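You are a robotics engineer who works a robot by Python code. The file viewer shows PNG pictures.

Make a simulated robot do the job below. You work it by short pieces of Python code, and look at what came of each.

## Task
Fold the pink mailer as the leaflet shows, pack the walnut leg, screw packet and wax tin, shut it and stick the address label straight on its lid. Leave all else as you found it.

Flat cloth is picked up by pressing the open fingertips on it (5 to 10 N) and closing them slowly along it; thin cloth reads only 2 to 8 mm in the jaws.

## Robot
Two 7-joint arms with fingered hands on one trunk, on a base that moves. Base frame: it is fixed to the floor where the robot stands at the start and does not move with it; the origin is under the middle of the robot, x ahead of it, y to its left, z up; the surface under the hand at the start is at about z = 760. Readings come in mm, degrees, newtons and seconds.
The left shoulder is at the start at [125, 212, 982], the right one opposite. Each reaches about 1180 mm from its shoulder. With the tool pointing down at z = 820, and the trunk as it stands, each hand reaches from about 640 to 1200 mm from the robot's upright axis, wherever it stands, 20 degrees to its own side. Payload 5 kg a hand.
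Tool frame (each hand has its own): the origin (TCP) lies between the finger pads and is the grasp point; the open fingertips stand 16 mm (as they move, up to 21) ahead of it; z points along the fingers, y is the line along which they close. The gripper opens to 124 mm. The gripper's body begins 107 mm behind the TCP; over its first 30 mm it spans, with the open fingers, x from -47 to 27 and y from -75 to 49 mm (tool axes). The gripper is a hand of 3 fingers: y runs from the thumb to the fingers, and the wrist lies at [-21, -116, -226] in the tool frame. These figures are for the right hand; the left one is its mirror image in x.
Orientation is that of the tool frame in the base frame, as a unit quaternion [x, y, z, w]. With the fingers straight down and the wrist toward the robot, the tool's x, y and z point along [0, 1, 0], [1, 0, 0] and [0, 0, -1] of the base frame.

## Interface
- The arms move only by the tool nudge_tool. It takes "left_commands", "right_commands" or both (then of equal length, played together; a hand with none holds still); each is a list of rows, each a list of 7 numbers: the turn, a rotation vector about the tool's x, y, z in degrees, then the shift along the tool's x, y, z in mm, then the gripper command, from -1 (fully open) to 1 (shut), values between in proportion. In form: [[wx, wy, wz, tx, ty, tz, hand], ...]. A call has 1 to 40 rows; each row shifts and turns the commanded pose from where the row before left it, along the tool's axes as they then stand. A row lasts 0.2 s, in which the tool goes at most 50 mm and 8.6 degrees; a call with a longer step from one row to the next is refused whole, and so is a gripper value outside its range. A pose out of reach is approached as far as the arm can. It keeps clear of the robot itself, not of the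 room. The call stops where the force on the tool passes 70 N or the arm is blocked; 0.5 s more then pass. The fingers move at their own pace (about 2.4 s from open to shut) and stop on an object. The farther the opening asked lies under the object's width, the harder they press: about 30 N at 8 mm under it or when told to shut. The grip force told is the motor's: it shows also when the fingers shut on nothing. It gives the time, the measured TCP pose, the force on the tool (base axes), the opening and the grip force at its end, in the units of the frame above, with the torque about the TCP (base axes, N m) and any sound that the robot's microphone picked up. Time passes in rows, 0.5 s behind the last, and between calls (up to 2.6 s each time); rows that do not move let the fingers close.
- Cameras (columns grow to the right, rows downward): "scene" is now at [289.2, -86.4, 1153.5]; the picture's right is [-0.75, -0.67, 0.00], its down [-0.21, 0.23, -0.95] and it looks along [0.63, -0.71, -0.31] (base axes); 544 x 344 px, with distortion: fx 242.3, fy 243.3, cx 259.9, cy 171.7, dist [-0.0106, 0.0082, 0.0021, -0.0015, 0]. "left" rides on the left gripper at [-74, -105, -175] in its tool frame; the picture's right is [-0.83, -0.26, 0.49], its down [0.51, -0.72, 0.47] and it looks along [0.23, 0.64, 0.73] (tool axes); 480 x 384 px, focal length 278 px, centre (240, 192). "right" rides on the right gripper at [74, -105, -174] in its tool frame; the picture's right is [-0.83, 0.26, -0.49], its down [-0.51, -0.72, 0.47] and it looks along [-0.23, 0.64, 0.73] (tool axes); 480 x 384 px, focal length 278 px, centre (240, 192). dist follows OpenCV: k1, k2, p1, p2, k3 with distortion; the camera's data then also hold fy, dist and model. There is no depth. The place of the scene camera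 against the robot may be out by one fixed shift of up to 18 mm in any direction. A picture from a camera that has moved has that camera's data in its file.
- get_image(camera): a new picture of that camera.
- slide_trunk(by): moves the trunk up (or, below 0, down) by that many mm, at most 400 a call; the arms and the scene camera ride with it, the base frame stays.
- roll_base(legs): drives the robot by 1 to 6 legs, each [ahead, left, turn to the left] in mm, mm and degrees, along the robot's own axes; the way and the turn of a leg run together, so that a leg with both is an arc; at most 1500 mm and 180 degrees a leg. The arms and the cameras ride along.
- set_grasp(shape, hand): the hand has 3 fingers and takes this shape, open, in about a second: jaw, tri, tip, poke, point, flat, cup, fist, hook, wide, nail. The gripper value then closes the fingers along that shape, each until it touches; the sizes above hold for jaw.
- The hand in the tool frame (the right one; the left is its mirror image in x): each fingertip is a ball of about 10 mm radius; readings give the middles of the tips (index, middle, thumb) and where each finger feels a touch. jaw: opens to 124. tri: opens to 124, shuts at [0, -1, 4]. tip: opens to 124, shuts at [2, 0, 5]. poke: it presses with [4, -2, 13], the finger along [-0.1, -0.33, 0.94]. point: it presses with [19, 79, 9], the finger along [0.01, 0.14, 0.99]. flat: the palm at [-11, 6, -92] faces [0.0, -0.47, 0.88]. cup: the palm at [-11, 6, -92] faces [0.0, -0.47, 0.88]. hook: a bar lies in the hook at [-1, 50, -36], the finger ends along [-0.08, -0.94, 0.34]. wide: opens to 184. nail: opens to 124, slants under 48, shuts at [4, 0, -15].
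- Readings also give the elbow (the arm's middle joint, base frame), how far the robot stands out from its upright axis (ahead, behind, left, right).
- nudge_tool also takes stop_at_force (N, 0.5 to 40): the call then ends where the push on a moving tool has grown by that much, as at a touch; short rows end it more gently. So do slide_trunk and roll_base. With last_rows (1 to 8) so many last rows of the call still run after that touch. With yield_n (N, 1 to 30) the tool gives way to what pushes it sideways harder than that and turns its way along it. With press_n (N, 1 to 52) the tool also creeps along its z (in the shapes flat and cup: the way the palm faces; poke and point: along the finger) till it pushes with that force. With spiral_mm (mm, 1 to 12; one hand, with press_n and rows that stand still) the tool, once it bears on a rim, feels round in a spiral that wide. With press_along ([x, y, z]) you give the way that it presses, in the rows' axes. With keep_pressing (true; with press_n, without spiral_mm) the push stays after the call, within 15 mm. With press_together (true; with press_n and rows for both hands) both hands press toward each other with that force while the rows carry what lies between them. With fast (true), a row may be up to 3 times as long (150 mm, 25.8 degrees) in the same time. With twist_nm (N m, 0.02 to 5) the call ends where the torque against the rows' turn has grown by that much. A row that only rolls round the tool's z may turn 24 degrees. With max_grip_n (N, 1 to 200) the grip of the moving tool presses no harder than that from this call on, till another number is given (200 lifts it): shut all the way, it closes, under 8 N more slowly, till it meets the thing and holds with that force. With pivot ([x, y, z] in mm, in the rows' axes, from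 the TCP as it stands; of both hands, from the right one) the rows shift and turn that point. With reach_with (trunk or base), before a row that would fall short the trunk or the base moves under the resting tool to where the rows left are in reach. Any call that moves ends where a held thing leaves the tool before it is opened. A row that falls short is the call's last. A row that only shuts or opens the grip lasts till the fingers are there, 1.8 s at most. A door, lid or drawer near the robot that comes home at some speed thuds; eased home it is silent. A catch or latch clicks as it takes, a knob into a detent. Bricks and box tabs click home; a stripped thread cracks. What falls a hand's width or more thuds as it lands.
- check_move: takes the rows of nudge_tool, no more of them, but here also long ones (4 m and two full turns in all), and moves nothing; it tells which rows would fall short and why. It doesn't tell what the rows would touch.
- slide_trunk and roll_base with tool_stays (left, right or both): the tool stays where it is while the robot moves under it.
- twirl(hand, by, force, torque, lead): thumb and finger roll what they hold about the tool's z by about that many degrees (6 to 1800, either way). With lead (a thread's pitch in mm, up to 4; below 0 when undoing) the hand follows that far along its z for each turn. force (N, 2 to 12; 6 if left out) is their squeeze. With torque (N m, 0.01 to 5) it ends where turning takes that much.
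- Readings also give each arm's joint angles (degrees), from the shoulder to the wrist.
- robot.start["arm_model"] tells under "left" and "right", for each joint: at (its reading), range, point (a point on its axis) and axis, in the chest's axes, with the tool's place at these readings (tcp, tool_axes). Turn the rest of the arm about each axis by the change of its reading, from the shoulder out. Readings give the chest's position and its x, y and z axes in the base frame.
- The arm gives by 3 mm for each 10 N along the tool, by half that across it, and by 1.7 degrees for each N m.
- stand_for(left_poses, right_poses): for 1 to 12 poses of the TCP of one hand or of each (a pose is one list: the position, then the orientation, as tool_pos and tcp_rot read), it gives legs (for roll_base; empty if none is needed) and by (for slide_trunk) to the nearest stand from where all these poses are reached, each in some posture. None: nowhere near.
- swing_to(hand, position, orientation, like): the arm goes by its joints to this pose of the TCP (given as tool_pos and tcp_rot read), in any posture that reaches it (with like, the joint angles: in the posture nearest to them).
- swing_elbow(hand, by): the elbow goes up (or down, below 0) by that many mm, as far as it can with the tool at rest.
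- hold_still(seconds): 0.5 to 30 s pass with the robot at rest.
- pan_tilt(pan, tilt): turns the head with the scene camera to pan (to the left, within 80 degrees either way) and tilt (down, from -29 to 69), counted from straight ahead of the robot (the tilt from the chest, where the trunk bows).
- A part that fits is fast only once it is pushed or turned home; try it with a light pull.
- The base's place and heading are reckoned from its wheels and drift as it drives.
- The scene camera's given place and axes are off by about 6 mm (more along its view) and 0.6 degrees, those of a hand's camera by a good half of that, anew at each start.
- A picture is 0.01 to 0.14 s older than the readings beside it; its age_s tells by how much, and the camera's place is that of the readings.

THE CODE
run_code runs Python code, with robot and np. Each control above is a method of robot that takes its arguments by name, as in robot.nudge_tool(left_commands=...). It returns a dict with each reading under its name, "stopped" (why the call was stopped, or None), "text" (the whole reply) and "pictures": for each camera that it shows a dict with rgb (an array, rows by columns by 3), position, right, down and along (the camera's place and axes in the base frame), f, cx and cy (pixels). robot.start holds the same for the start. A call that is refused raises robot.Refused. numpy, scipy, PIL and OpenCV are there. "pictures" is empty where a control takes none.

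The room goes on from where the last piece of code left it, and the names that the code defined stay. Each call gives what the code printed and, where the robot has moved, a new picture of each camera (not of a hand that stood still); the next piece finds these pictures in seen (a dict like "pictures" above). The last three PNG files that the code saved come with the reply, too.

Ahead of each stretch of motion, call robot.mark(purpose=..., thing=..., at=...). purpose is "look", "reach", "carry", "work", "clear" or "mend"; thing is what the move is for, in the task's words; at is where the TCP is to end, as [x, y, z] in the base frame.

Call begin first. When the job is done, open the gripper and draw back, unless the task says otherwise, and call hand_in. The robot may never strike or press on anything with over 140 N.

Request:
begin()

```text
The code runs in /workdir/runs/start0.
time: 0.0
left_tool_pos: [816.4, -147.3, 985.7]
left_tcp_rot: [0.707, 0.707, 0.0, 0.001]
left_ft_force: [-0.1, 0.0, 0.4]
left_ft_torque: [-0.02, 0.01, -0.01]
left_gripper_width: 123.7
left_grip_force: 0.1
left_shape: jaw
left_fingertips: [[-8.5, 70.5, 4.2], [15.0, 71.9, 5.3], [-0.5, -71.8, 1.7]]
left_joint angles: [122.9, 2.4, -49.1, 89.2, 37.4, -115.2, 56.5]
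left_elbow: [602.4, 205.0, 934.6]
right_tool_pos: [499.6, -673.3, 916.7]
right_tcp_rot: [0.707, 0.707, 0.001, 0.001]
right_ft_force: [-0.7, 0.1, -0.4]
right_ft_torque: [-0.01, 0.02, -0.02]
right_gripper_width: 123.7
right_grip_force: 0.1
right_shape: jaw
right_fingertips: [[9.6, 71.5, 3.8], [-15.7, 72.4, 5.7], [-0.2, -72.0, 1.8]]
right_joint angles: [86.6, 127.2, -49.4, 112.7, 120.0, -45.7, -9.4]
right_elbow: [-46.3, -609.1, 1184.3]
trunk travel left (down, up): [-175.0, 388.0]
robot x, y, heading: [2.2, 3.8, 0.2]
stands out: [913.0, 305.0, 296.0, 765.0]
chest position: [110.6, 0.4, 995.0]
chest axes: [[0.7503, 0.0, -0.6611], [0.0, 1.0, 0.0], [0.6611, 0.0, 0.7503]]
head pan, tilt: [-48.2, 18.2]
at 0 s; pictures: scene, right, left
```

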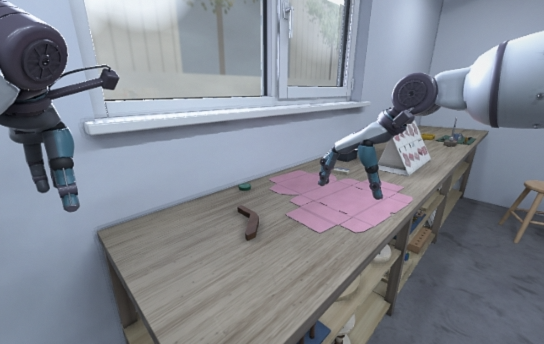

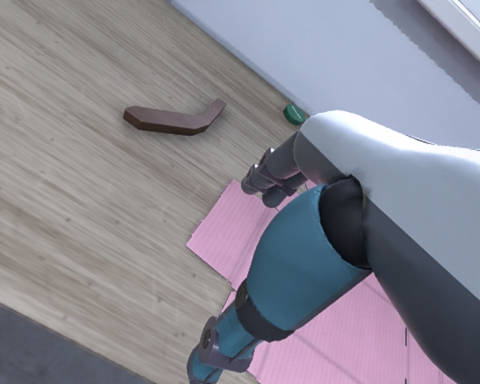

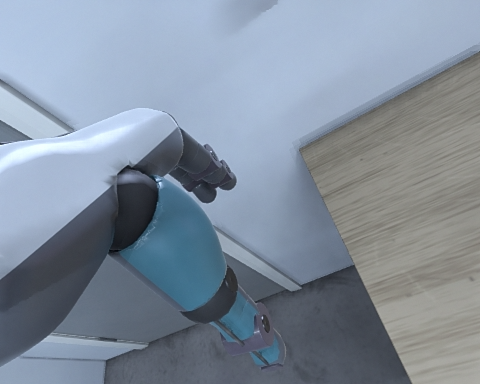

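```python
import numpy as np, cv2
from PIL import Image
print(robot.start.keys())
P=robot.start['pictures']
for k,v in P.items():
    print(k,{a:(b if a!='rgb' else b.shape) for a,b in v.items()})
print(robot.start['arm_model'])
def up(rgb,name,s=3,box=None):
    im=Image.fromarray(np.asarray(rgb).astype(np.uint8))
    if box: im=im.crop(box)
    im=im.resize((int(im.width*s),int(im.height*s)),Image.LANCZOS); im.save(name)
up(P['scene']['rgb'],'a.png',3)
up(P['scene']['rgb'],'b.png',6,(230,100,480,260))
```

```text
dict_keys(['stopped', 'text', 'time', 'left_tool_pos', 'left_tcp_rot', 'left_ft_force', 'left_ft_torque', 'left_gripper_width', 'left_grip_force', 'left_shape', 'left_fingertips', 'left_joint angles', 'left_elbow', 'right_tool_pos', 'right_tcp_rot', 'right_ft_force', 'right_ft_torque', 'right_gripper_width', 'right_grip_force', 'right_shape', 'right_fingertips', 'right_joint angles', 'right_elbow', 'trunk travel left (down, up)', 'robot x, y, heading', 'stands out', 'chest position', 'chest axes', 'head pan, tilt', 'pictures', 'arm_model'])
scene {'position': array([ 289.2,  -86.4, 1153.5]), 'right': array([-0.7457, -0.6663,  0.    ]), 'down': array([-0.2081,  0.2329, -0.95  ]), 'along': array([ 0.633 , -0.7083, -0.3124]), 'f': 242.3, 'cx': 259.9, 'cy': 171.7, 'fy': 243.3, 'dist': array([-0.0106,  0.0082,  0.0021, -0.0015,  0.    ]), 'model': 'radial', 'age_s': 0.113, 'rgb': (344, 544, 3)}
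right {'position': array([ 394.4, -598.3, 1091.2]), 'right': array([ 0.261 , -0.8303,  0.4924]), 'down': array([-0.7206, -0.507 , -0.4729]), 'along': array([ 0.6424, -0.2315, -0.7307]), 'f': 278.3, 'cx': 240.0, 'cy': 192.0, 'age_s': 0.109, 'rgb': (384, 480, 3)}
left {'position': array([ 711.6, -221.4, 1160.5]), 'right': array([-0.2614, -0.8299, -0.4928]), 'down': array([-0.7211,  0.5074, -0.4717]), 'along': array([ 0.6415,  0.2322, -0.7311]), 'f': 278.3, 'cx': 240.0, 'cy': 192.0, 'age_s': 0.113, 'rgb': (384, 480, 3)}
{'left': {'at': [122.85, 2.44, -49.09, 89.16, 37.36, -115.17, 56.46], 'range': [[-66.0, 170.0], [-23.0, 147.0], [-147.0, 147.0], [2.0, 144.0], [-164.0, 164.0], [-115.0, 115.0], [-172.0, 172.0]], 'point': [[20.0, 127.9, 0.0], [20.0, 211.7, 0.0], [140.5, 217.8, 77.8], [409.7, 205.0, 279.7], [395.4, 100.3, 380.2], [300.6, -126.2, 553.0], [354.4, -126.2, 541.9]], 'axis': [[0.0, -1.0, 0.0], [-0.5425, 0.0, 0.8401], [-0.8393, -0.0426, -0.542], [0.4333, -0.6543, -0.6197], [0.3158, 0.7543, -0.5756], [-0.1678, -0.5527, -0.8163], [-0.9795, 0.0, 0.2013]], 'slides': [False, False, False, False, False, False, False], 'tcp': [536.5, -147.6, 460.3], 'tool_axes': [[-0.0001, 1.0, -0.0001], [0.7503, 0.0001, 0.6611], [0.6611, -0.0001, -0.7503]]}, 'right': {'at': [86.61, 127.25, -49.42, 112.67, 120.0, -45.74, -9.43], 'range': [[-66.0, 170.0], [-23.0, 147.0], [-147.0, 147.0], [2.0, 144.0], [-164.0, 164.0], [-115.0, 115.0], [-172.0, 172.0]], 'point': [[20.0, -128.0, 0.0], [20.0, -211.7, 0.0], [-66.7, -326.0, 5.1], [-246.0, -609.1, 39.2], [-140.5, -658.4, 126.9], [107.3, -693.6, 292.8], [161.2, -693.6, 281.8]], 'axis': [[0.0, -1.0, 0.0], [-0.0592, 0.0, -0.9982], [-0.6042, -0.796, 0.0358], [-0.472, 0.3938, 0.7888], [0.8253, -0.1173, 0.5524], [-0.0326, -0.9864, -0.1609], [0.9798, 0.0003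, -0.2002]], 'slides': [False, False, False, False, False, False, False], 'tcp': [343.4, -672.2, 200.4], 'tool_axes': [[-0.0002, 1.0, 0.0003], [0.7495, 0.0, 0.662], [0.662, 0.0004, -0.7495]]}}
at 0 s; pictures: a.png, b.png
```

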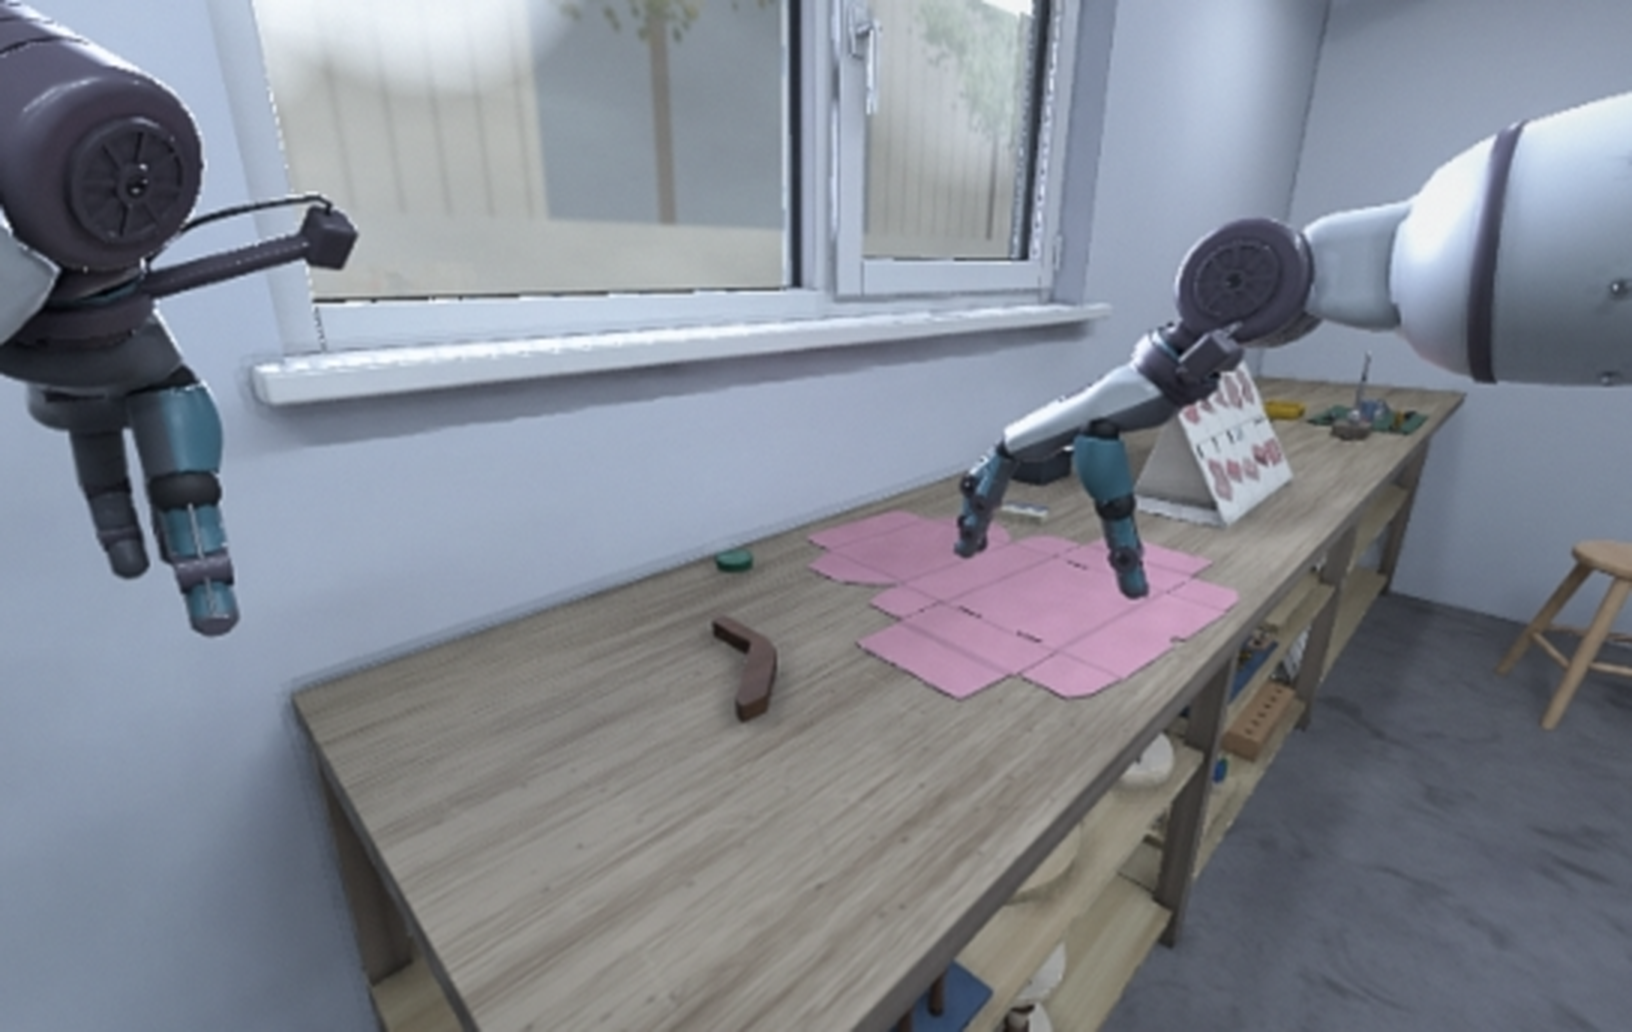

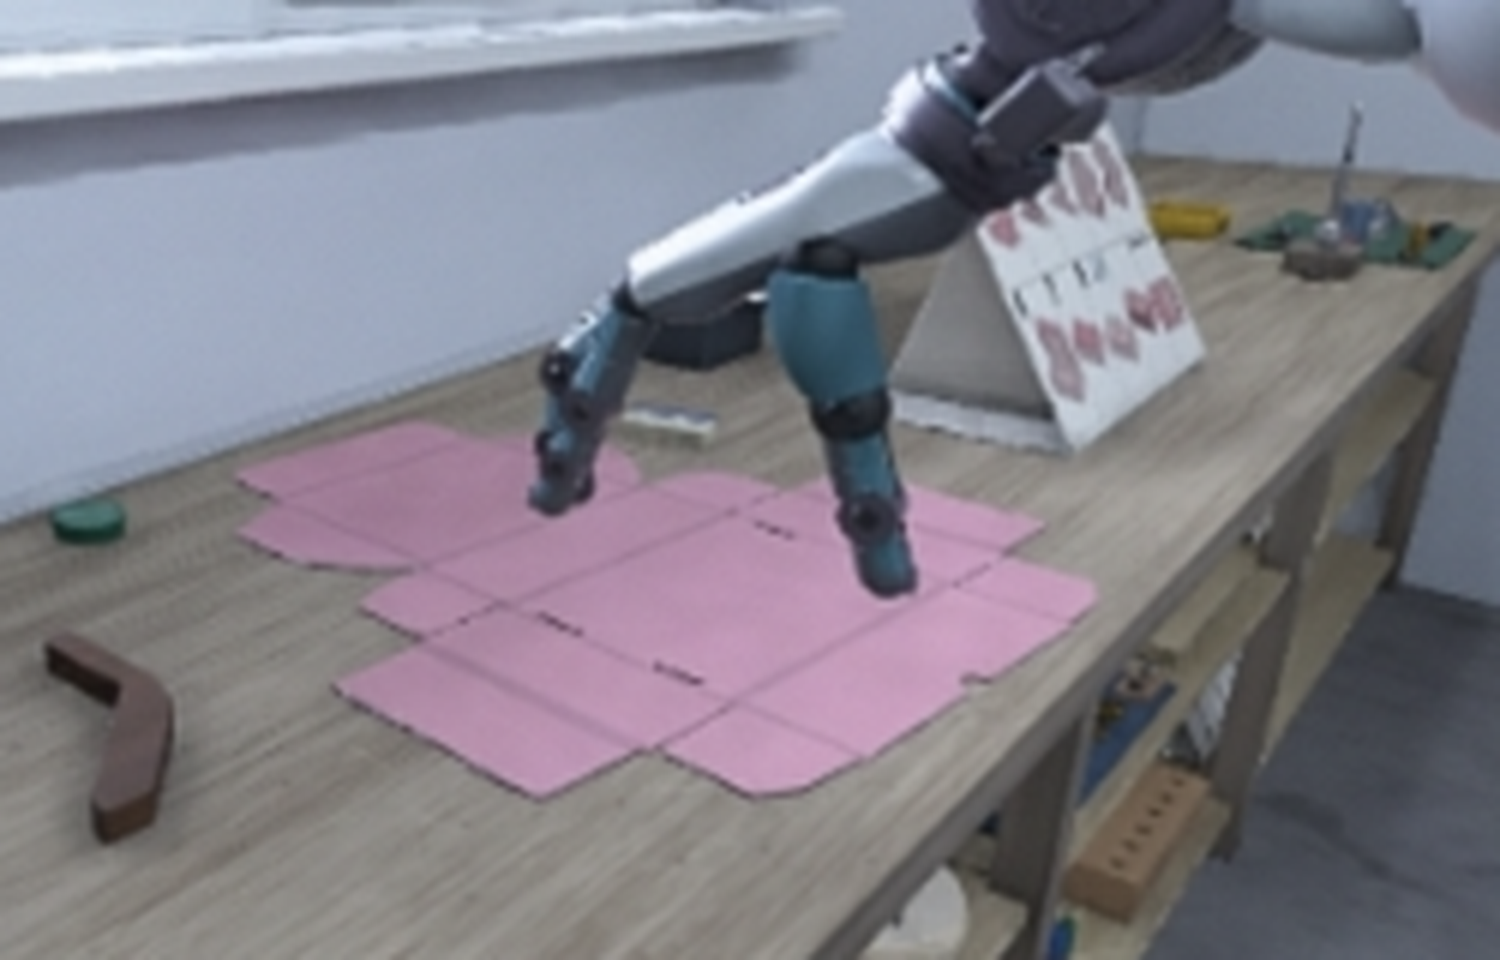

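```python
from scipy.spatial.transform import Rotation as Rot
def ray(c,u,v):
    if 'dist' in c:
        K=np.array([[c['f'],0,c['cx']],[0,c['fy'],c['cy']],[0,0,1]])
        x,y=cv2.undistortPoints(np.array([[[u,v]]],float),K,np.array(c['dist']))[0,0]
    else:
        x,y=(u-c['cx'])/c['f'],(v-c['cy'])/c['f']
    return np.array(c['right'])*x+np.array(c['down'])*y+np.array(c['along'])
def gp(c,u,v,z=760):
    d=ray(c,u,v); p=np.array(c['position']); return p+d*(z-p[2])/d[2]
def proj(c,X):
    X=np.atleast_2d(np.array(X,float))-np.array(c['position'])
    Q=np.stack([X@c['right'],X@c['down'],X@c['along']],1)
    K=np.array([[c['f'],0,c['cx']],[0,c.get('fy',c['f']),c['cy']],[0,0,1]])
    d=np.array(c.get('dist',np.zeros(5)),float)
    return cv2.projectPoints(Q,np.zeros(3),np.zeros(3),K,d)[0][:,0]
def ortho(c,x0,x1,y0,y1,z=760,s=1.0,name=None,grid=50):
    # top view: up = +x, left = +y
    xs=np.arange(x1,x0,-1/s); ys=np.arange(y1,y0,-1/s)
    XX,YY=np.meshgrid(xs,ys,indexing='ij')
    X=np.stack([XX.ravel(),YY.ravel(),np.full(XX.size,z)],1)-np.array(c['position'])
    Q=np.stack([X@c['right'],X@c['down'],X@c['along']],1)
    zz=np.where(Q[:,2]>1,Q[:,2],1e-3)
    x=Q[:,0]/zz;y=Q[:,1]/zz
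    if 'dist' in c:
        k1,k2,p1,p2,k3=c['dist']; r2=x*x+y*y; r2=np.minimum(r2,4); f=1+k1*r2+k2*r2**2
        x,y=x*f+2*p1*x*y+p2*(r2+2*x*x), y*f+p1*(r2+2*y*y)+2*p2*x*y
    u=(x*c['f']+c['cx']).reshape(XX.shape).astype(np.float32); v=(y*c.get('fy',c['f'])+c['cy']).reshape(XX.shape).astype(np.float32)
    im=cv2.remap(np.asarray(c['rgb']).astype(np.uint8),u,v,cv2.INTER_CUBIC)
    if grid:
        for gx in np.arange(np.ceil(x0/grid)*grid,x1,grid):
            r=int((x1-gx)*s); cv2.line(im,(0,r),(12,r),(255,255,0),1); cv2.putText(im,str(int(gx)),(14,r+4),0,0.4,(255,255,0),1)
            for gy in np.arange(np.ceil(y0/grid)*grid,y1,grid):
                cc=int((y1-gy)*s); cv2.drawMarker(im,(cc,r),(255,255,0),cv2.MARKER_CROSS,5,1)
        for gy in np.arange(np.ceil(y0/grid)*grid,y1,grid):
            cc=int((y1-gy)*s); cv2.putText(im,str(int(gy)),(cc-15,12),0,0.4,(255,255,0),1)
    if name: Image.fromarray(im).save(name)
    return im
c=P['scene']
for n,(u,v) in dict(corner=(97.5,231),front1=(292,343),front2=(488,131),leaf1=(408.5,175),leaf2=(431,160),leaf3=(378,169),tin=(245,188)).items(): print(n,gp(c,u,v).round())
ortho(c,200,1100,-1800,-100,s=0.9,name='a.png',grid=100)
ortho(P['right'],300,1000,-1000,-200,s=1.3,name='b.png',grid=100);
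```

```text
corner [1073. -235.  760.]
front1 [ 445. -341.  760.]
front2 [  187. -3692.   760.]
leaf1 [  496. -1440.   760.]
leaf2 [  457. -1856.   760.]
leaf3 [  642. -1441.   760.]
tin [ 985. -768.  760.]
at 0 s; pictures: a.png, b.png
```

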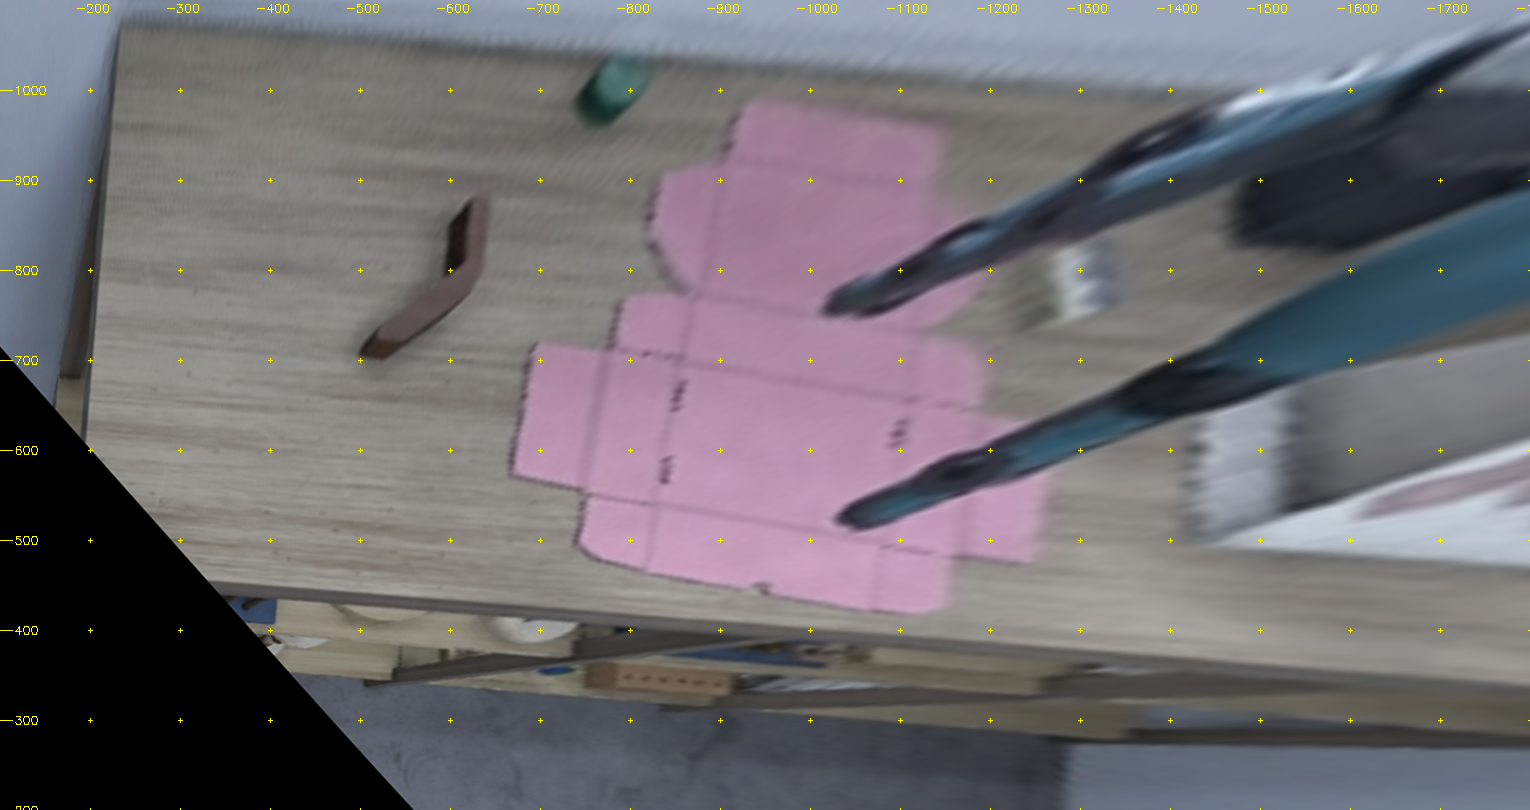

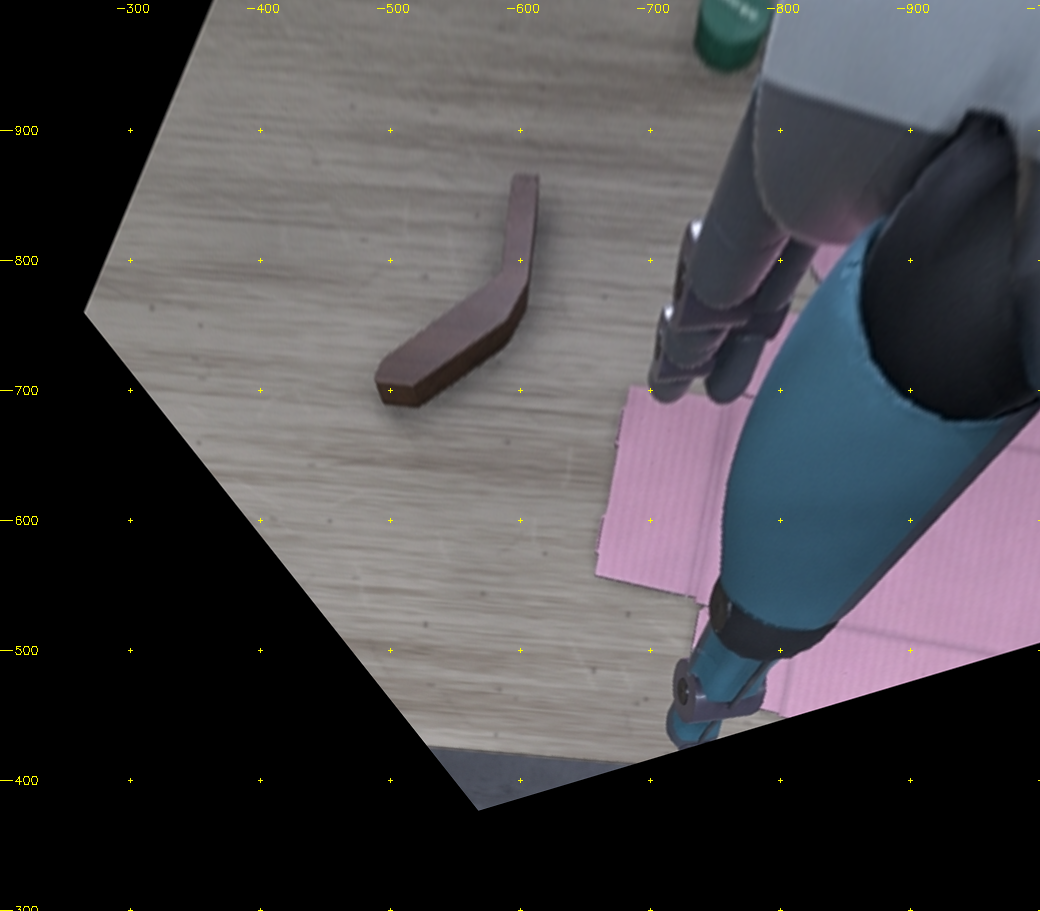

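```python
from scipy.optimize import least_squares
AM=robot.start['arm_model']
S=dict(robot.start)   # last readings
def upd(r):
    global S
    for k,v in r.items():
        if k not in('pictures',): S[k]=v
    return r
def fk_chest(h,q):
    m=AM[h]; R=np.eye(3); t=np.zeros(3); pts=[]
    for i in range(7):
        a=np.array(m['axis'][i]); a=a/np.linalg.norm(a); p=np.array(m['point'][i])
        pts.append(R@p+t)
        Ri=Rot.from_rotvec(a*np.radians(q[i]-m['at'][i])).as_matrix()
        t=R@(p-Ri@p)+t; R=R@Ri
    return R@np.array(m['tcp'])+t, R@np.array(m['tool_axes']).T, np.array(pts)
def chest(s=None):
    s=s or S
    return np.array(s['chest position']), np.array(s['chest axes']).T
def fk(h,q,ch=None):
    cp,cR=ch or chest()
    p,R,pts=fk_chest(h,q)
    return cR@p+cp, cR@R, pts@cR.T+cp
for h in('left','right'):
    p,R,pts=fk(h,S[h+'_joint angles']); print(p.round(1)); print(R.round(3)); print(pts.round())
print(robot.start['text'])
print([a for a in dir(robot) if not a.startswith('_')])
Rd=np.array([[0,1,0],[1,0,0],[0,0,-1]]).T
def Rz(a): return Rot.from_euler('z',a,degrees=True).as_matrix()
def quat(R): return Rot.from_matrix(R).as_quat().tolist()
q=quat(Rz(-10)@Rd)
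print(robot.stand_for(left_poses=[[450,-800,780]+q,[950,-950,780]+q,[630,-700,780]+q],right_poses=[[450,-1050,780]+q,[950,-1050,780]+q,[550,-1250,780]+q]))
```

```text
[ 816.8 -147.8  986.3]
[[ 0.001  1.     0.001]
 [ 1.    -0.001 -0.   ]
 [-0.     0.001 -1.   ]]
[[ 126.  128.  982.]
 [ 126.  212.  982.]
 [ 267.  218.  961.]
 [ 603.  205.  934.]
 [ 658.  100. 1019.]
 [ 701. -126. 1212.]
 [ 734. -126. 1168.]]
[ 501.2 -671.2  918.1]
[[-0.001  1.     0.002]
 [ 1.     0.001  0.001]
 [ 0.001  0.002 -1.   ]]
[[ 126. -128.  982.]
 [ 126. -211.  982.]
 [  64. -326. 1043.]
 [ -48. -609. 1187.]
 [  89. -658. 1183.]
 [ 385. -693. 1143.]
 [ 418. -693. 1100.]]
time: 0.0
left_tool_pos: [816.4, -147.3, 985.7]
left_tcp_rot: [0.707, 0.707, 0.0, 0.001]
left_ft_force: [-0.1, 0.0, 0.4]
left_ft_torque: [-0.02, 0.01, -0.01]
left_gripper_width: 123.7
left_grip_force: 0.1
left_shape: jaw
left_fingertips: [[-8.5, 70.5, 4.2], [15.0, 71.9, 5.3], [-0.5, -71.8, 1.7]]
left_joint angles: [122.9, 2.4, -49.1, 89.2, 37.4, -115.2, 56.5]
left_elbow: [602.4, 205.0, 934.6]
right_tool_pos: [499.6, -673.3, 916.7]
right_tcp_rot: [0.707, 0.707, 0.001, 0.001]
right_ft_force: [-0.7, 0.1, -0.4]
right_ft_torque: [-0.01, 0.02, -0.02]
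right_gripper_width: 123.7
right_grip_force: 0.1
right_shape: jaw
right_fingertips: [[9.6, 71.5, 3.8], [-15.7, 72.4, 5.7], [-0.2, -72.0, 1.8]]
right_joint angles: [86.6, 127.2, -49.4, 112.7, 120.0, -45.7, -9.4]
right_elbow: [-46.3, -609.1, 1184.3]
trunk travel left (down, up): [-175.0, 388.0]
robot x, y, heading: [2.2, 3.8, 0.2]
stands out: [913.0, 305.0, 296.0, 765.0]
chest position: [110.6, 0.4, 995.0]
chest axes: [[0.7503, 0.0, -0.6611], [0.0, 1.0, 0.0], [0.6611, 0.0, 0.7503]]
head pan, tilt: [-48.2, 18.2]
['Refused', 'start']
{'stopped': None, 'text': 'legs: [[225.0, -375.0, 0.0], [0.0, 0.0, -30.0]]\nby: -100.0', 'legs': [[225.0, -375.0, 0.0], [0.0, 0.0, -30.0]], 'by': -100.0, 'pictures': {}}
at 0 s; pictures: scene
```

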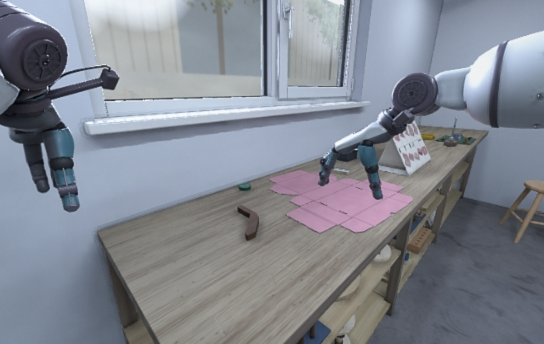

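```python
robot.mark(purpose='look',thing='way to the pink mailer',at=S['right_tool_pos'])
r=upd(robot.pan_tilt(pan=-80,tilt=32))
print(r['text'])
im=robot.get_image(camera='scene'); c=im['pictures']['scene']
up(c['rgb'],'a.png',2.5)
print(gp(P['scene'],515,241,0),gp(P['scene'],500,223,0))
```

```text
time: 1.4
left_tool_pos: [816.4, -147.3, 985.7]
left_tcp_rot: [0.707, 0.707, 0.0, 0.001]
left_ft_force: [0.2, 0.0, 0.7]
left_ft_torque: [-0.02, -0.01, -0.03]
left_gripper_width: 123.7
left_grip_force: 0.2
left_shape: jaw
left_fingertips: [[-8.5, 70.5, 4.2], [15.0, 71.9, 5.3], [-0.5, -71.8, 1.7]]
left_joint angles: [122.8, 2.4, -49.1, 89.2, 37.4, -115.2, 56.5]
left_elbow: [602.4, 205.0, 934.6]
right_tool_pos: [499.6, -673.2, 916.7]
right_tcp_rot: [0.707, 0.707, 0.001, 0.001]
right_ft_force: [-0.6, -0.3, -0.5]
right_ft_torque: [0.02, 0.0, -0.02]
right_gripper_width: 123.7
right_grip_force: 0.1
right_shape: jaw
right_fingertips: [[9.6, 71.5, 3.8], [-15.7, 72.4, 5.7], [-0.2, -72.0, 1.8]]
right_joint angles: [86.6, 127.2, -49.4, 112.7, 120.0, -45.7, -9.4]
right_elbow: [-46.3, -609.1, 1184.3]
trunk travel left (down, up): [-175.0, 388.0]
robot x, y, heading: [2.2, 3.8, 0.2]
stands out: [913.0, 305.0, 296.0, 765.0]
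chest position: [110.6, 0.4, 995.0]
chest axes: [[0.7503, 0.0, -0.6611], [0.0, 1.0, 0.0], [0.6611, 0.0, 0.7503]]
head pan, tilt: [-80.0, 31.9]
[ -136.67455696 -2759.13974541     0.        ] [  -57.83360791 -3071.39427233     0.        ]
at 1 s; pictures: scene, a.png
```

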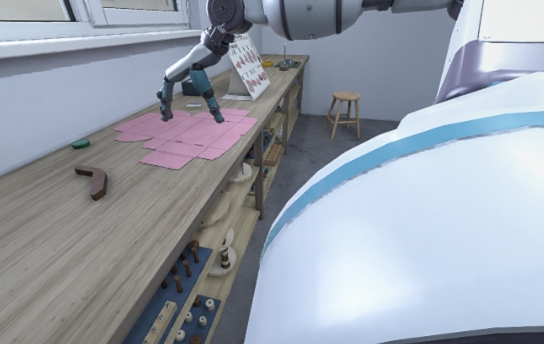

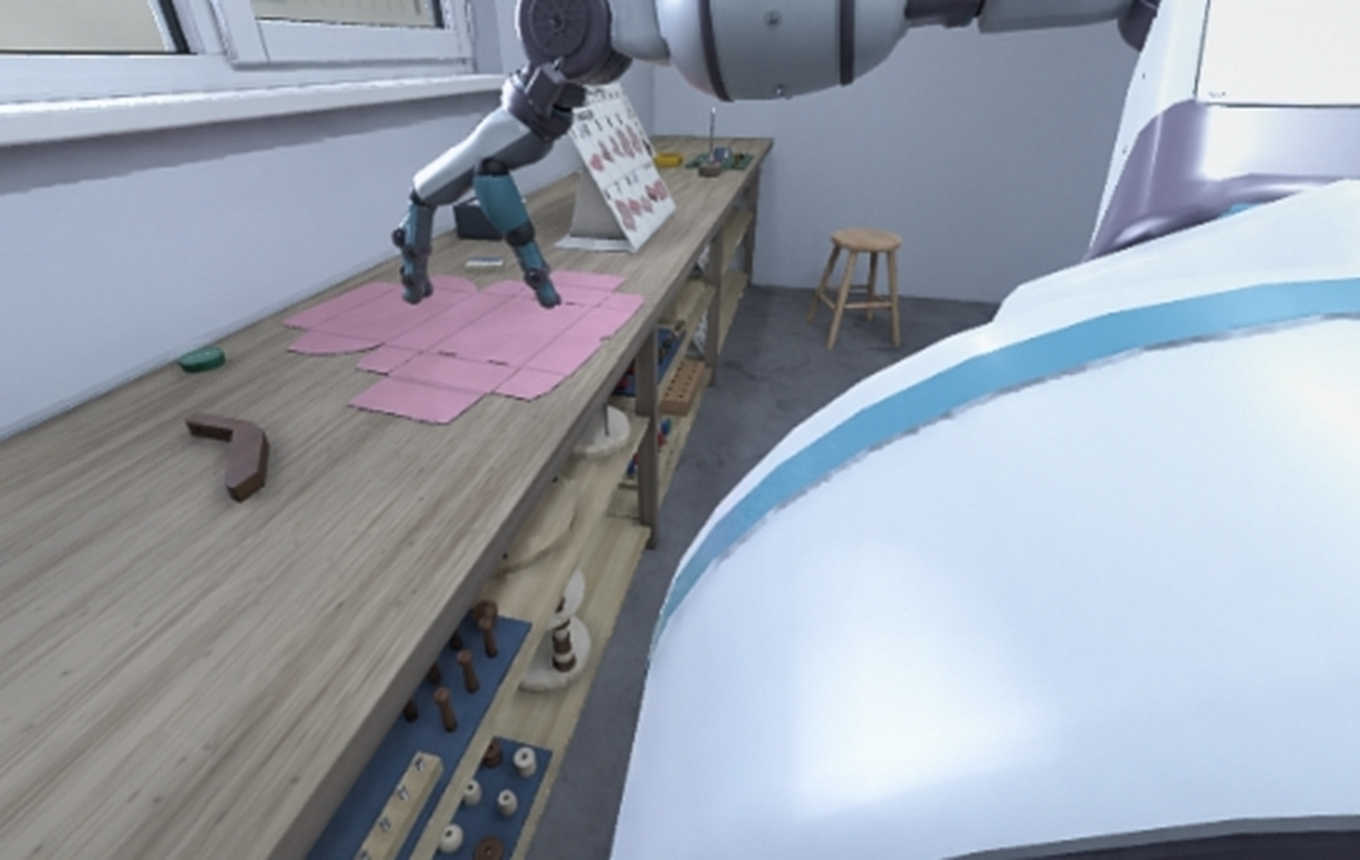

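```python
def ik(h,p,R,q0,ch=None,w=0.002):
    ch=ch or chest()
    lim=np.array(AM[h]['range'])
    q0=np.clip(np.array(q0,float),lim[:,0]+0.5,lim[:,1]-0.5)
    def f(q):
        pp,RR,_=fk(h,q,ch)
        return np.concatenate([pp-p,Rot.from_matrix(RR@R.T).as_rotvec()*300,w*(q-q0)])
    s=least_squares(f,q0,bounds=(lim[:,0],lim[:,1]),max_nfev=60)
    return s.x,np.linalg.norm(s.fun[:6])
import time
t=time.time()
seeds=[[70,60,-50,90,60,-70,0],[90,100,-50,110,100,-50,0],[60,30,0,80,0,-60,0]]
for yaw in (-45,0,45,90,135):
    out=[]
    for x in (450,550,650,750,900,1050):
        best=min((ik('right',np.array([x,-100,790]),Rz(yaw)@Rd,s) for s in seeds),key=lambda a:a[1])
        el=fk('right',best[0])[2][3]
        out.append(f"{x}:{best[1]:.0f} q{best[0].round().astype(int).tolist()} el{el.round().astype(int).tolist()}")
    print(yaw); print('\n'.join(out))
print(time.time()-t)
```

```text
-45
450:48 q[148, 28, -97, 144, 92, -115, 159] el[548, -406, 1100]
550:0 q[143, 37, -96, 141, 77, -115, 145] el[523, -468, 1060]
650:0 q[137, 38, -91, 129, 67, -115, 130] el[525, -475, 1018]
750:0 q[129, 35, -83, 115, 57, -115, 115] el[537, -458, 968]
900:0 q[115, 24, -62, 90, 34, -115, 89] el[562, -375, 870]
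1050:0 q[118, 10, -54, 56, 22, -100, 72] el[594, -263, 893]
0
450:96 q[120, 40, -67, 144, 71, -115, 94] el[510, -491, 920]
550:24 q[104, 42, -54, 144, 54, -115, 79] el[468, -511, 831]
650:0 q[93, 36, -42, 135, 41, -115, 62] el[459, -472, 756]
750:0 q[112, 43, -63, 121, 49, -96, 66] el[483, -514, 877]
900:0 q[118, 35, -67, 97, 50, -85, 54] el[526, -462, 898]
1050:0 q[115, 19, -52, 65, 40, -80, 34] el[575, -340, 875]
45
450:72 q[79, 31, -19, 144, 72, -115, 27] el[409, -447, 675]
550:0 q[75, 27, -16, 143, 59, -115, 17] el[394, -416, 641]
650:0 q[78, 20, -14, 129, 52, -114, 5] el[423, -370, 641]
750:0 q[99, 41, -43, 115, 67, -84, 12] el[455, -510, 800]
900:0 q[95, 15, -19, 89, 46, -99, -14] el[519, -321, 730]
1050:0 q[112, 11, -28, 52, 51, -82, -27] el[581, -289, 853]
90
450:5 q[73, 26, -12, 144, 90, -115, -8] el[383, -416, 632]
550:0 q[79, 29, -17, 131, 87, -110, -18] el[409, -436, 667]
650:0 q[83, 21, -15, 116, 79, -115, -28] el[449, -377, 668]
750:0 q[101, 36, -42, 100, 92, -92, -36] el[483, -476, 803]
900:0 q[118, 30, -61, 70, 101, -85, -53] el[548, -425, 902]
1050:18 q[132, 4, -75, 9, 112, -88, -85] el[605, -214, 999]
135
450:0 q[83, 30, -26, 134, 111, -115, -39] el[428, -438, 686]
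550:0 q[95, 38, -40, 120, 111, -106, -54] el[459, -487, 774]
650:0 q[100, 32, -41, 104, 107, -112, -63] el[494, -448, 785]
750:0 q[106, 27, -43, 86, 102, -115, -74] el[532, -405, 815]
900:0 q[121, 16, -55, 47, 98, -115, -98] el[590, -312, 916]
1050:78 q[133, 2, -80, 9, 110, -106, -122] el[605, -192, 1004]
15.945104837417603
at 1 s; pictures: none, as the robot has not moved
```

```python
def brief(r,hs=('left','right')):
    s=f"t={r.get('time')} stopped={r.get('stopped')}"
    for h in hs:
        if h+'_tool_pos' in r:
            s+=f"\n{h}: p={r[h+'_tool_pos']} q={r[h+'_tcp_rot']} F={r[h+'_ft_force']} T={r[h+'_ft_torque']} w={r[h+'_gripper_width']} g={r[h+'_grip_force']} J={r[h+'_joint angles']} el={r[h+'_elbow']}"
    known=('time','left_','right_','trunk','robot x','stands','chest','head')
    ex=[l for l in r['text'].split('\n') if not l.startswith(known) or 'touch' in l or 'feel' in l]
    print(s,*ex,sep='\n')
robot.mark(purpose='reach',thing='pink mailer',at=[281,-1583,917])
r=upd(robot.roll_base(legs=[[-96,-837,-10]]))
print(r['text'])
r=upd(robot.pan_tilt(pan=-20,tilt=25))
```

```text
time: 9.4
left_tool_pos: [611.1, -1106.4, 986.3]
left_tcp_rot: [0.764, 0.645, 0.0, -0.001]
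left_ft_force: [0.3, 0.6, 0.2]
left_ft_torque: [0.04, 0.0, -0.01]
left_gripper_width: 123.7
left_grip_force: 0.1
left_shape: jaw
left_fingertips: [[-8.5, 70.5, 4.2], [15.0, 71.9, 5.3], [-0.5, -71.8, 1.7]]
left_joint angles: [122.9, 2.4, -49.1, 89.2, 37.4, -115.2, 56.5]
left_elbow: [462.7, -722.8, 932.1]
right_tool_pos: [212.1, -1571.6, 918.6]
right_tcp_rot: [0.764, 0.645, 0.0, 0.0]
right_ft_force: [0.4, 0.7, 0.4]
right_ft_torque: [-0.02, 0.01, -0.03]
right_gripper_width: 123.7
right_grip_force: 0.2
right_shape: jaw
right_fingertips: [[9.6, 71.5, 3.8], [-15.7, 72.4, 5.7], [-0.2, -72.0, 1.8]]
right_joint angles: [86.6, 127.3, -49.4, 112.7, 120.0, -45.7, -9.4]
right_elbow: [-316.8, -1415.5, 1186.7]
trunk travel left (down, up): [-175.0, 388.0]
robot x, y, heading: [-167.1, -823.6, -9.5]
stands out: [913.0, 305.0, 296.0, 765.0]
chest position: [-59.7, -843.3, 995.0]
chest axes: [[0.7395, -0.1267, -0.6611], [0.169, 0.9856, 0.0002], [0.6516, -0.1119, 0.7503]]
head pan, tilt: [-80.0, 31.9]
at 11 s; pictures: scene, right, left
```

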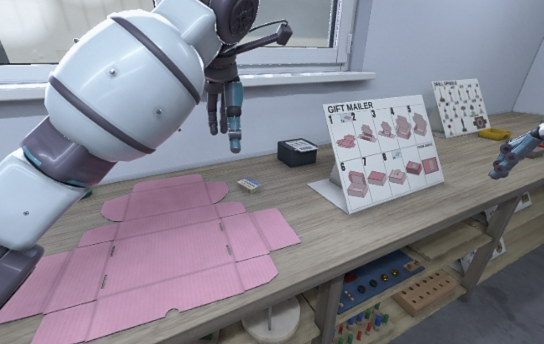

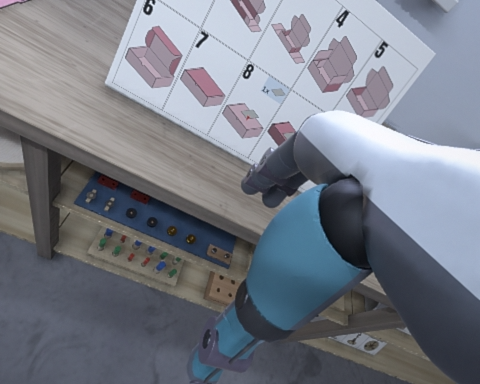

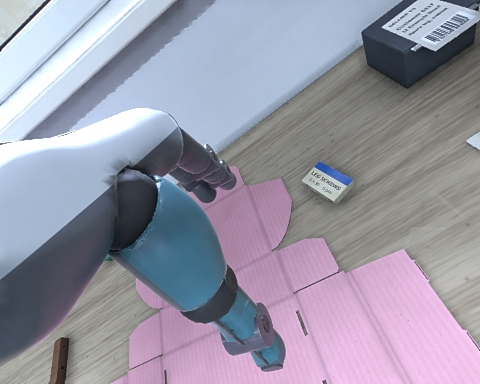

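```python
A=dict(seen)
up(A['scene']['rgb'],'a.png',7,(300,85,460,225))
up(A['right']['rgb'],'b.png',4,(90,0,450,180))
up(A['left']['rgb'],'c.png',3)
for k in A: print(k,A[k]['position'])
print(gp(A['scene'],350.5,213),gp(A['scene'],444,181),gp(A['right'],107,84))
```

```text
scene [ 139.4 -916.5 1139.8]
right [  118.9 -1480.9  1092.2]
left [  494.8 -1163.4  1160.3]
[  494.15997945 -1403.91345126   760.        ] [  466.87576491 -1837.14808396   760.        ] [  477.89130369 -1387.43799463   760.        ]
at 11 s; pictures: a.png, b.png, c.png
```

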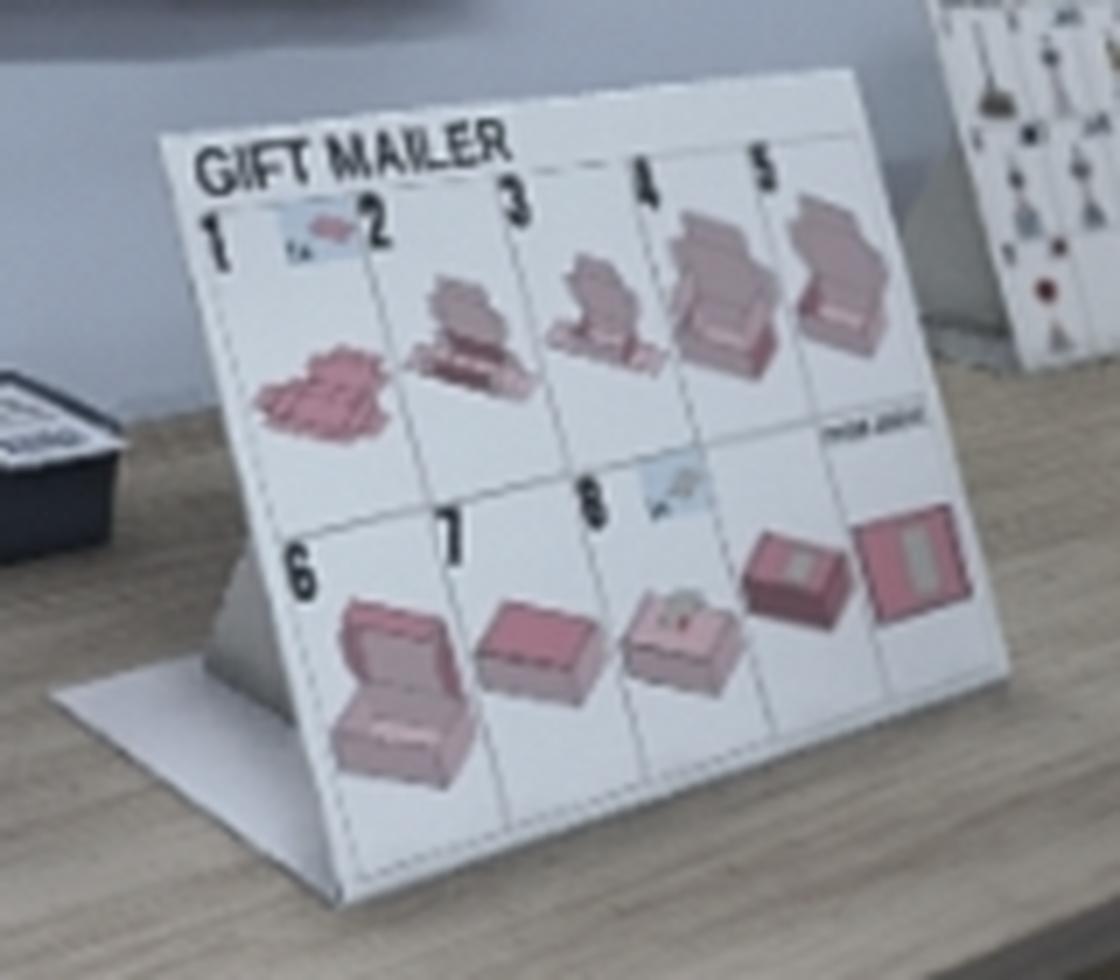

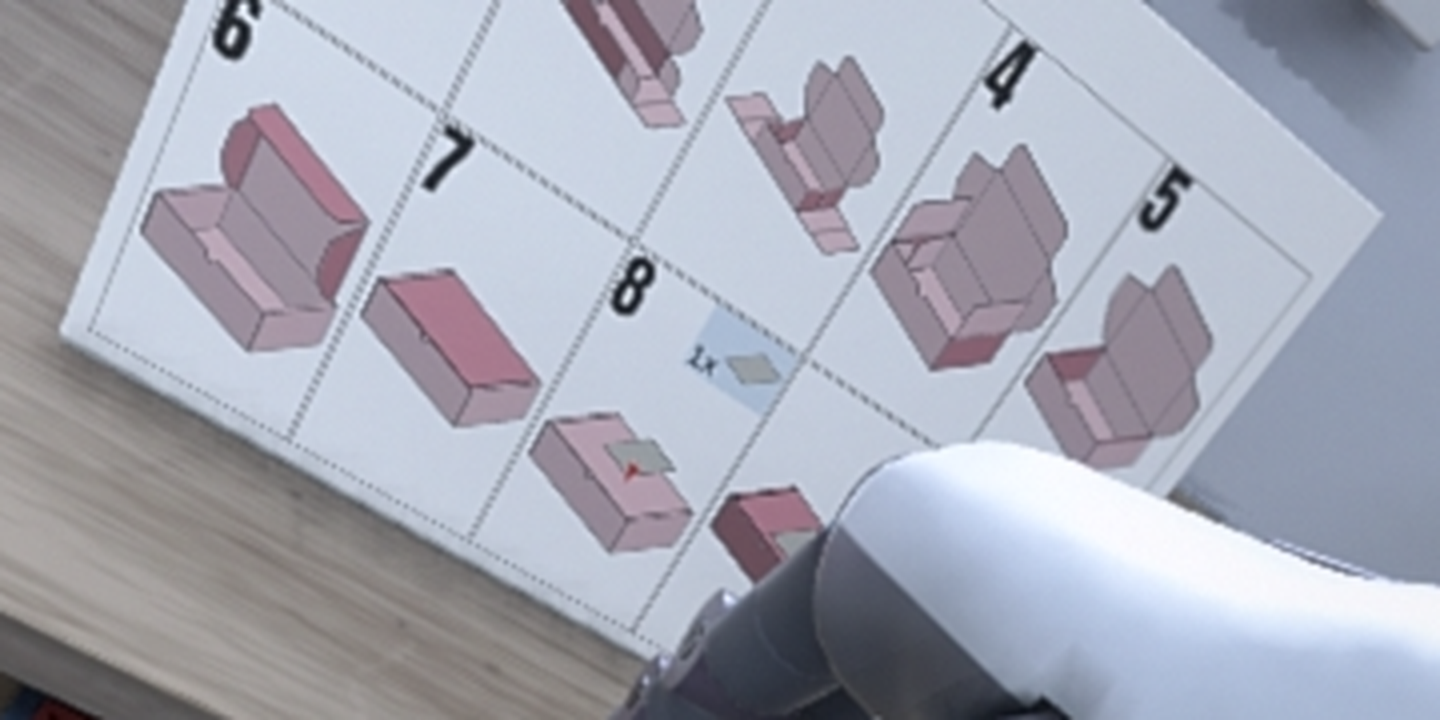

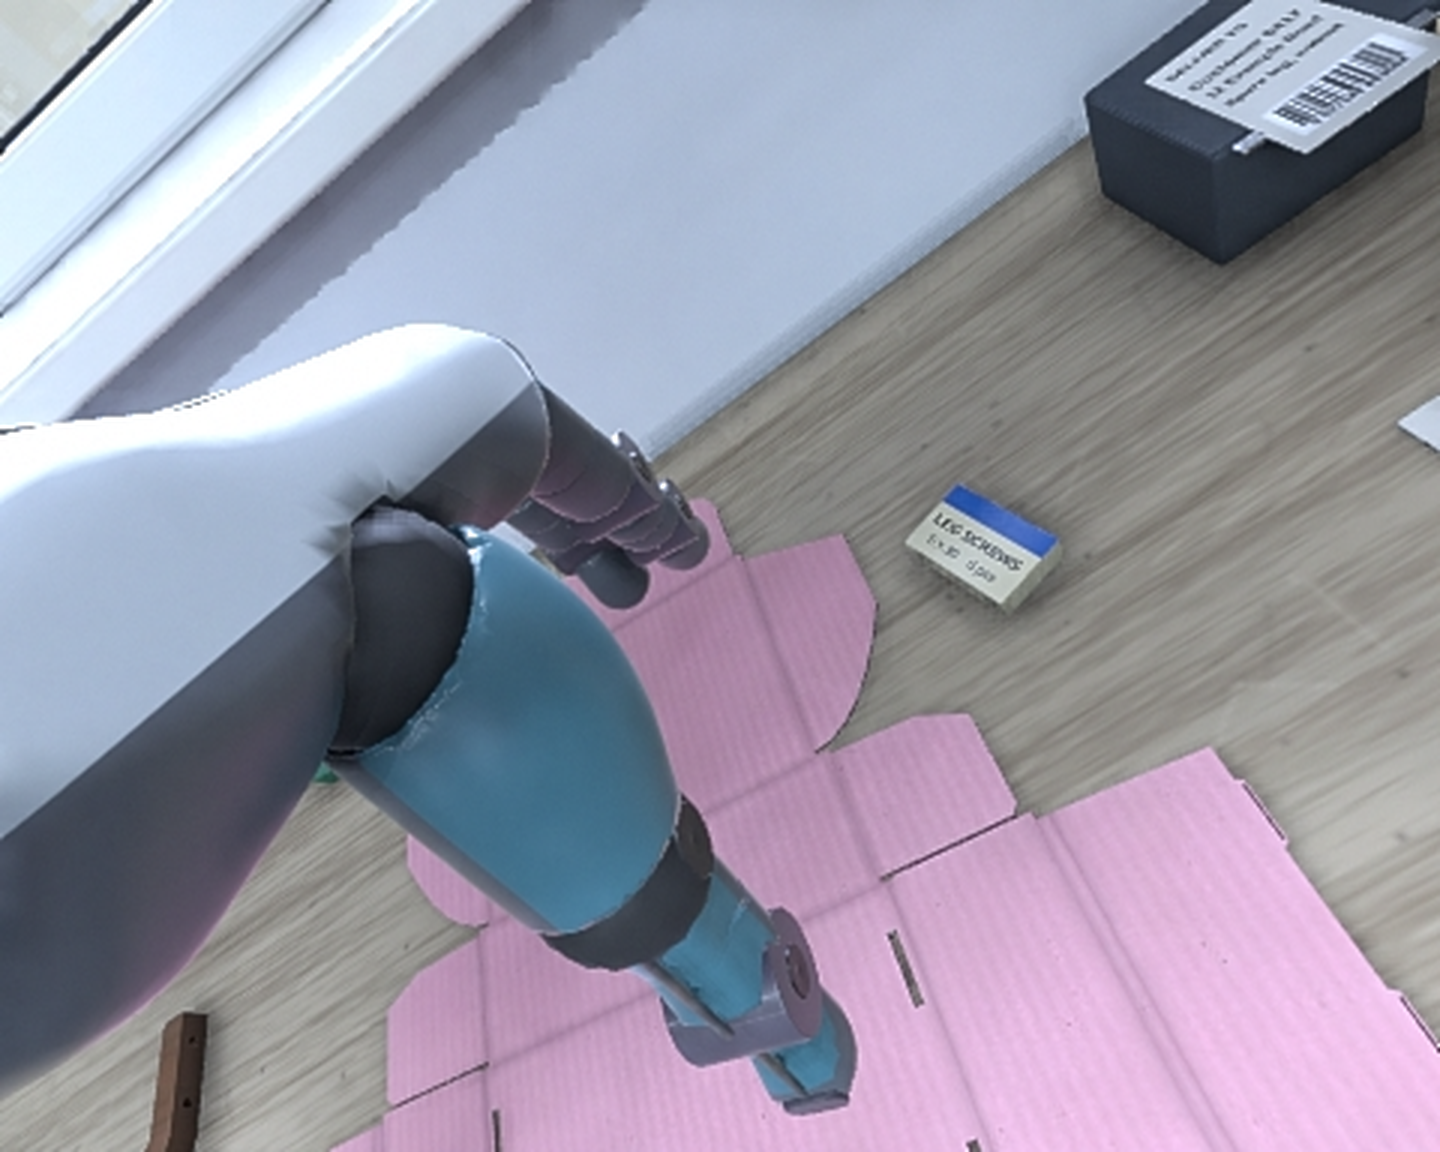

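```python
def avg(cam,n=6):
    ims=[robot.get_image(camera=cam)['pictures'][cam] for _ in range(n)]
    c=dict(ims[-1]); c['rgb']=np.mean([i['rgb'] for i in ims],0).round().astype(np.uint8); return c
c=avg('scene')
src=np.float32([[300+162/7,85+135/7],[300+852/7,85+68/7],[300+1012/7,85+678/7],[300+342/7,85+905/7]])-0.5
W,H=1470,1040
M=cv2.getPerspectiveTransform(src,np.float32([[0,0],[W,0],[W,H],[0,H]]))
Image.fromarray(cv2.warpPerspective(c['rgb'],M,(W,H),flags=cv2.INTER_CUBIC)).save('a.png')
ortho(c,350,1050,-1400,-550,s=1.7,name='b.png');
ortho(A['left'],450,1050,-1350,-550,s=1.9,name='c.png');
```

```text
at 11 s; pictures: a.png, b.png, c.png
```

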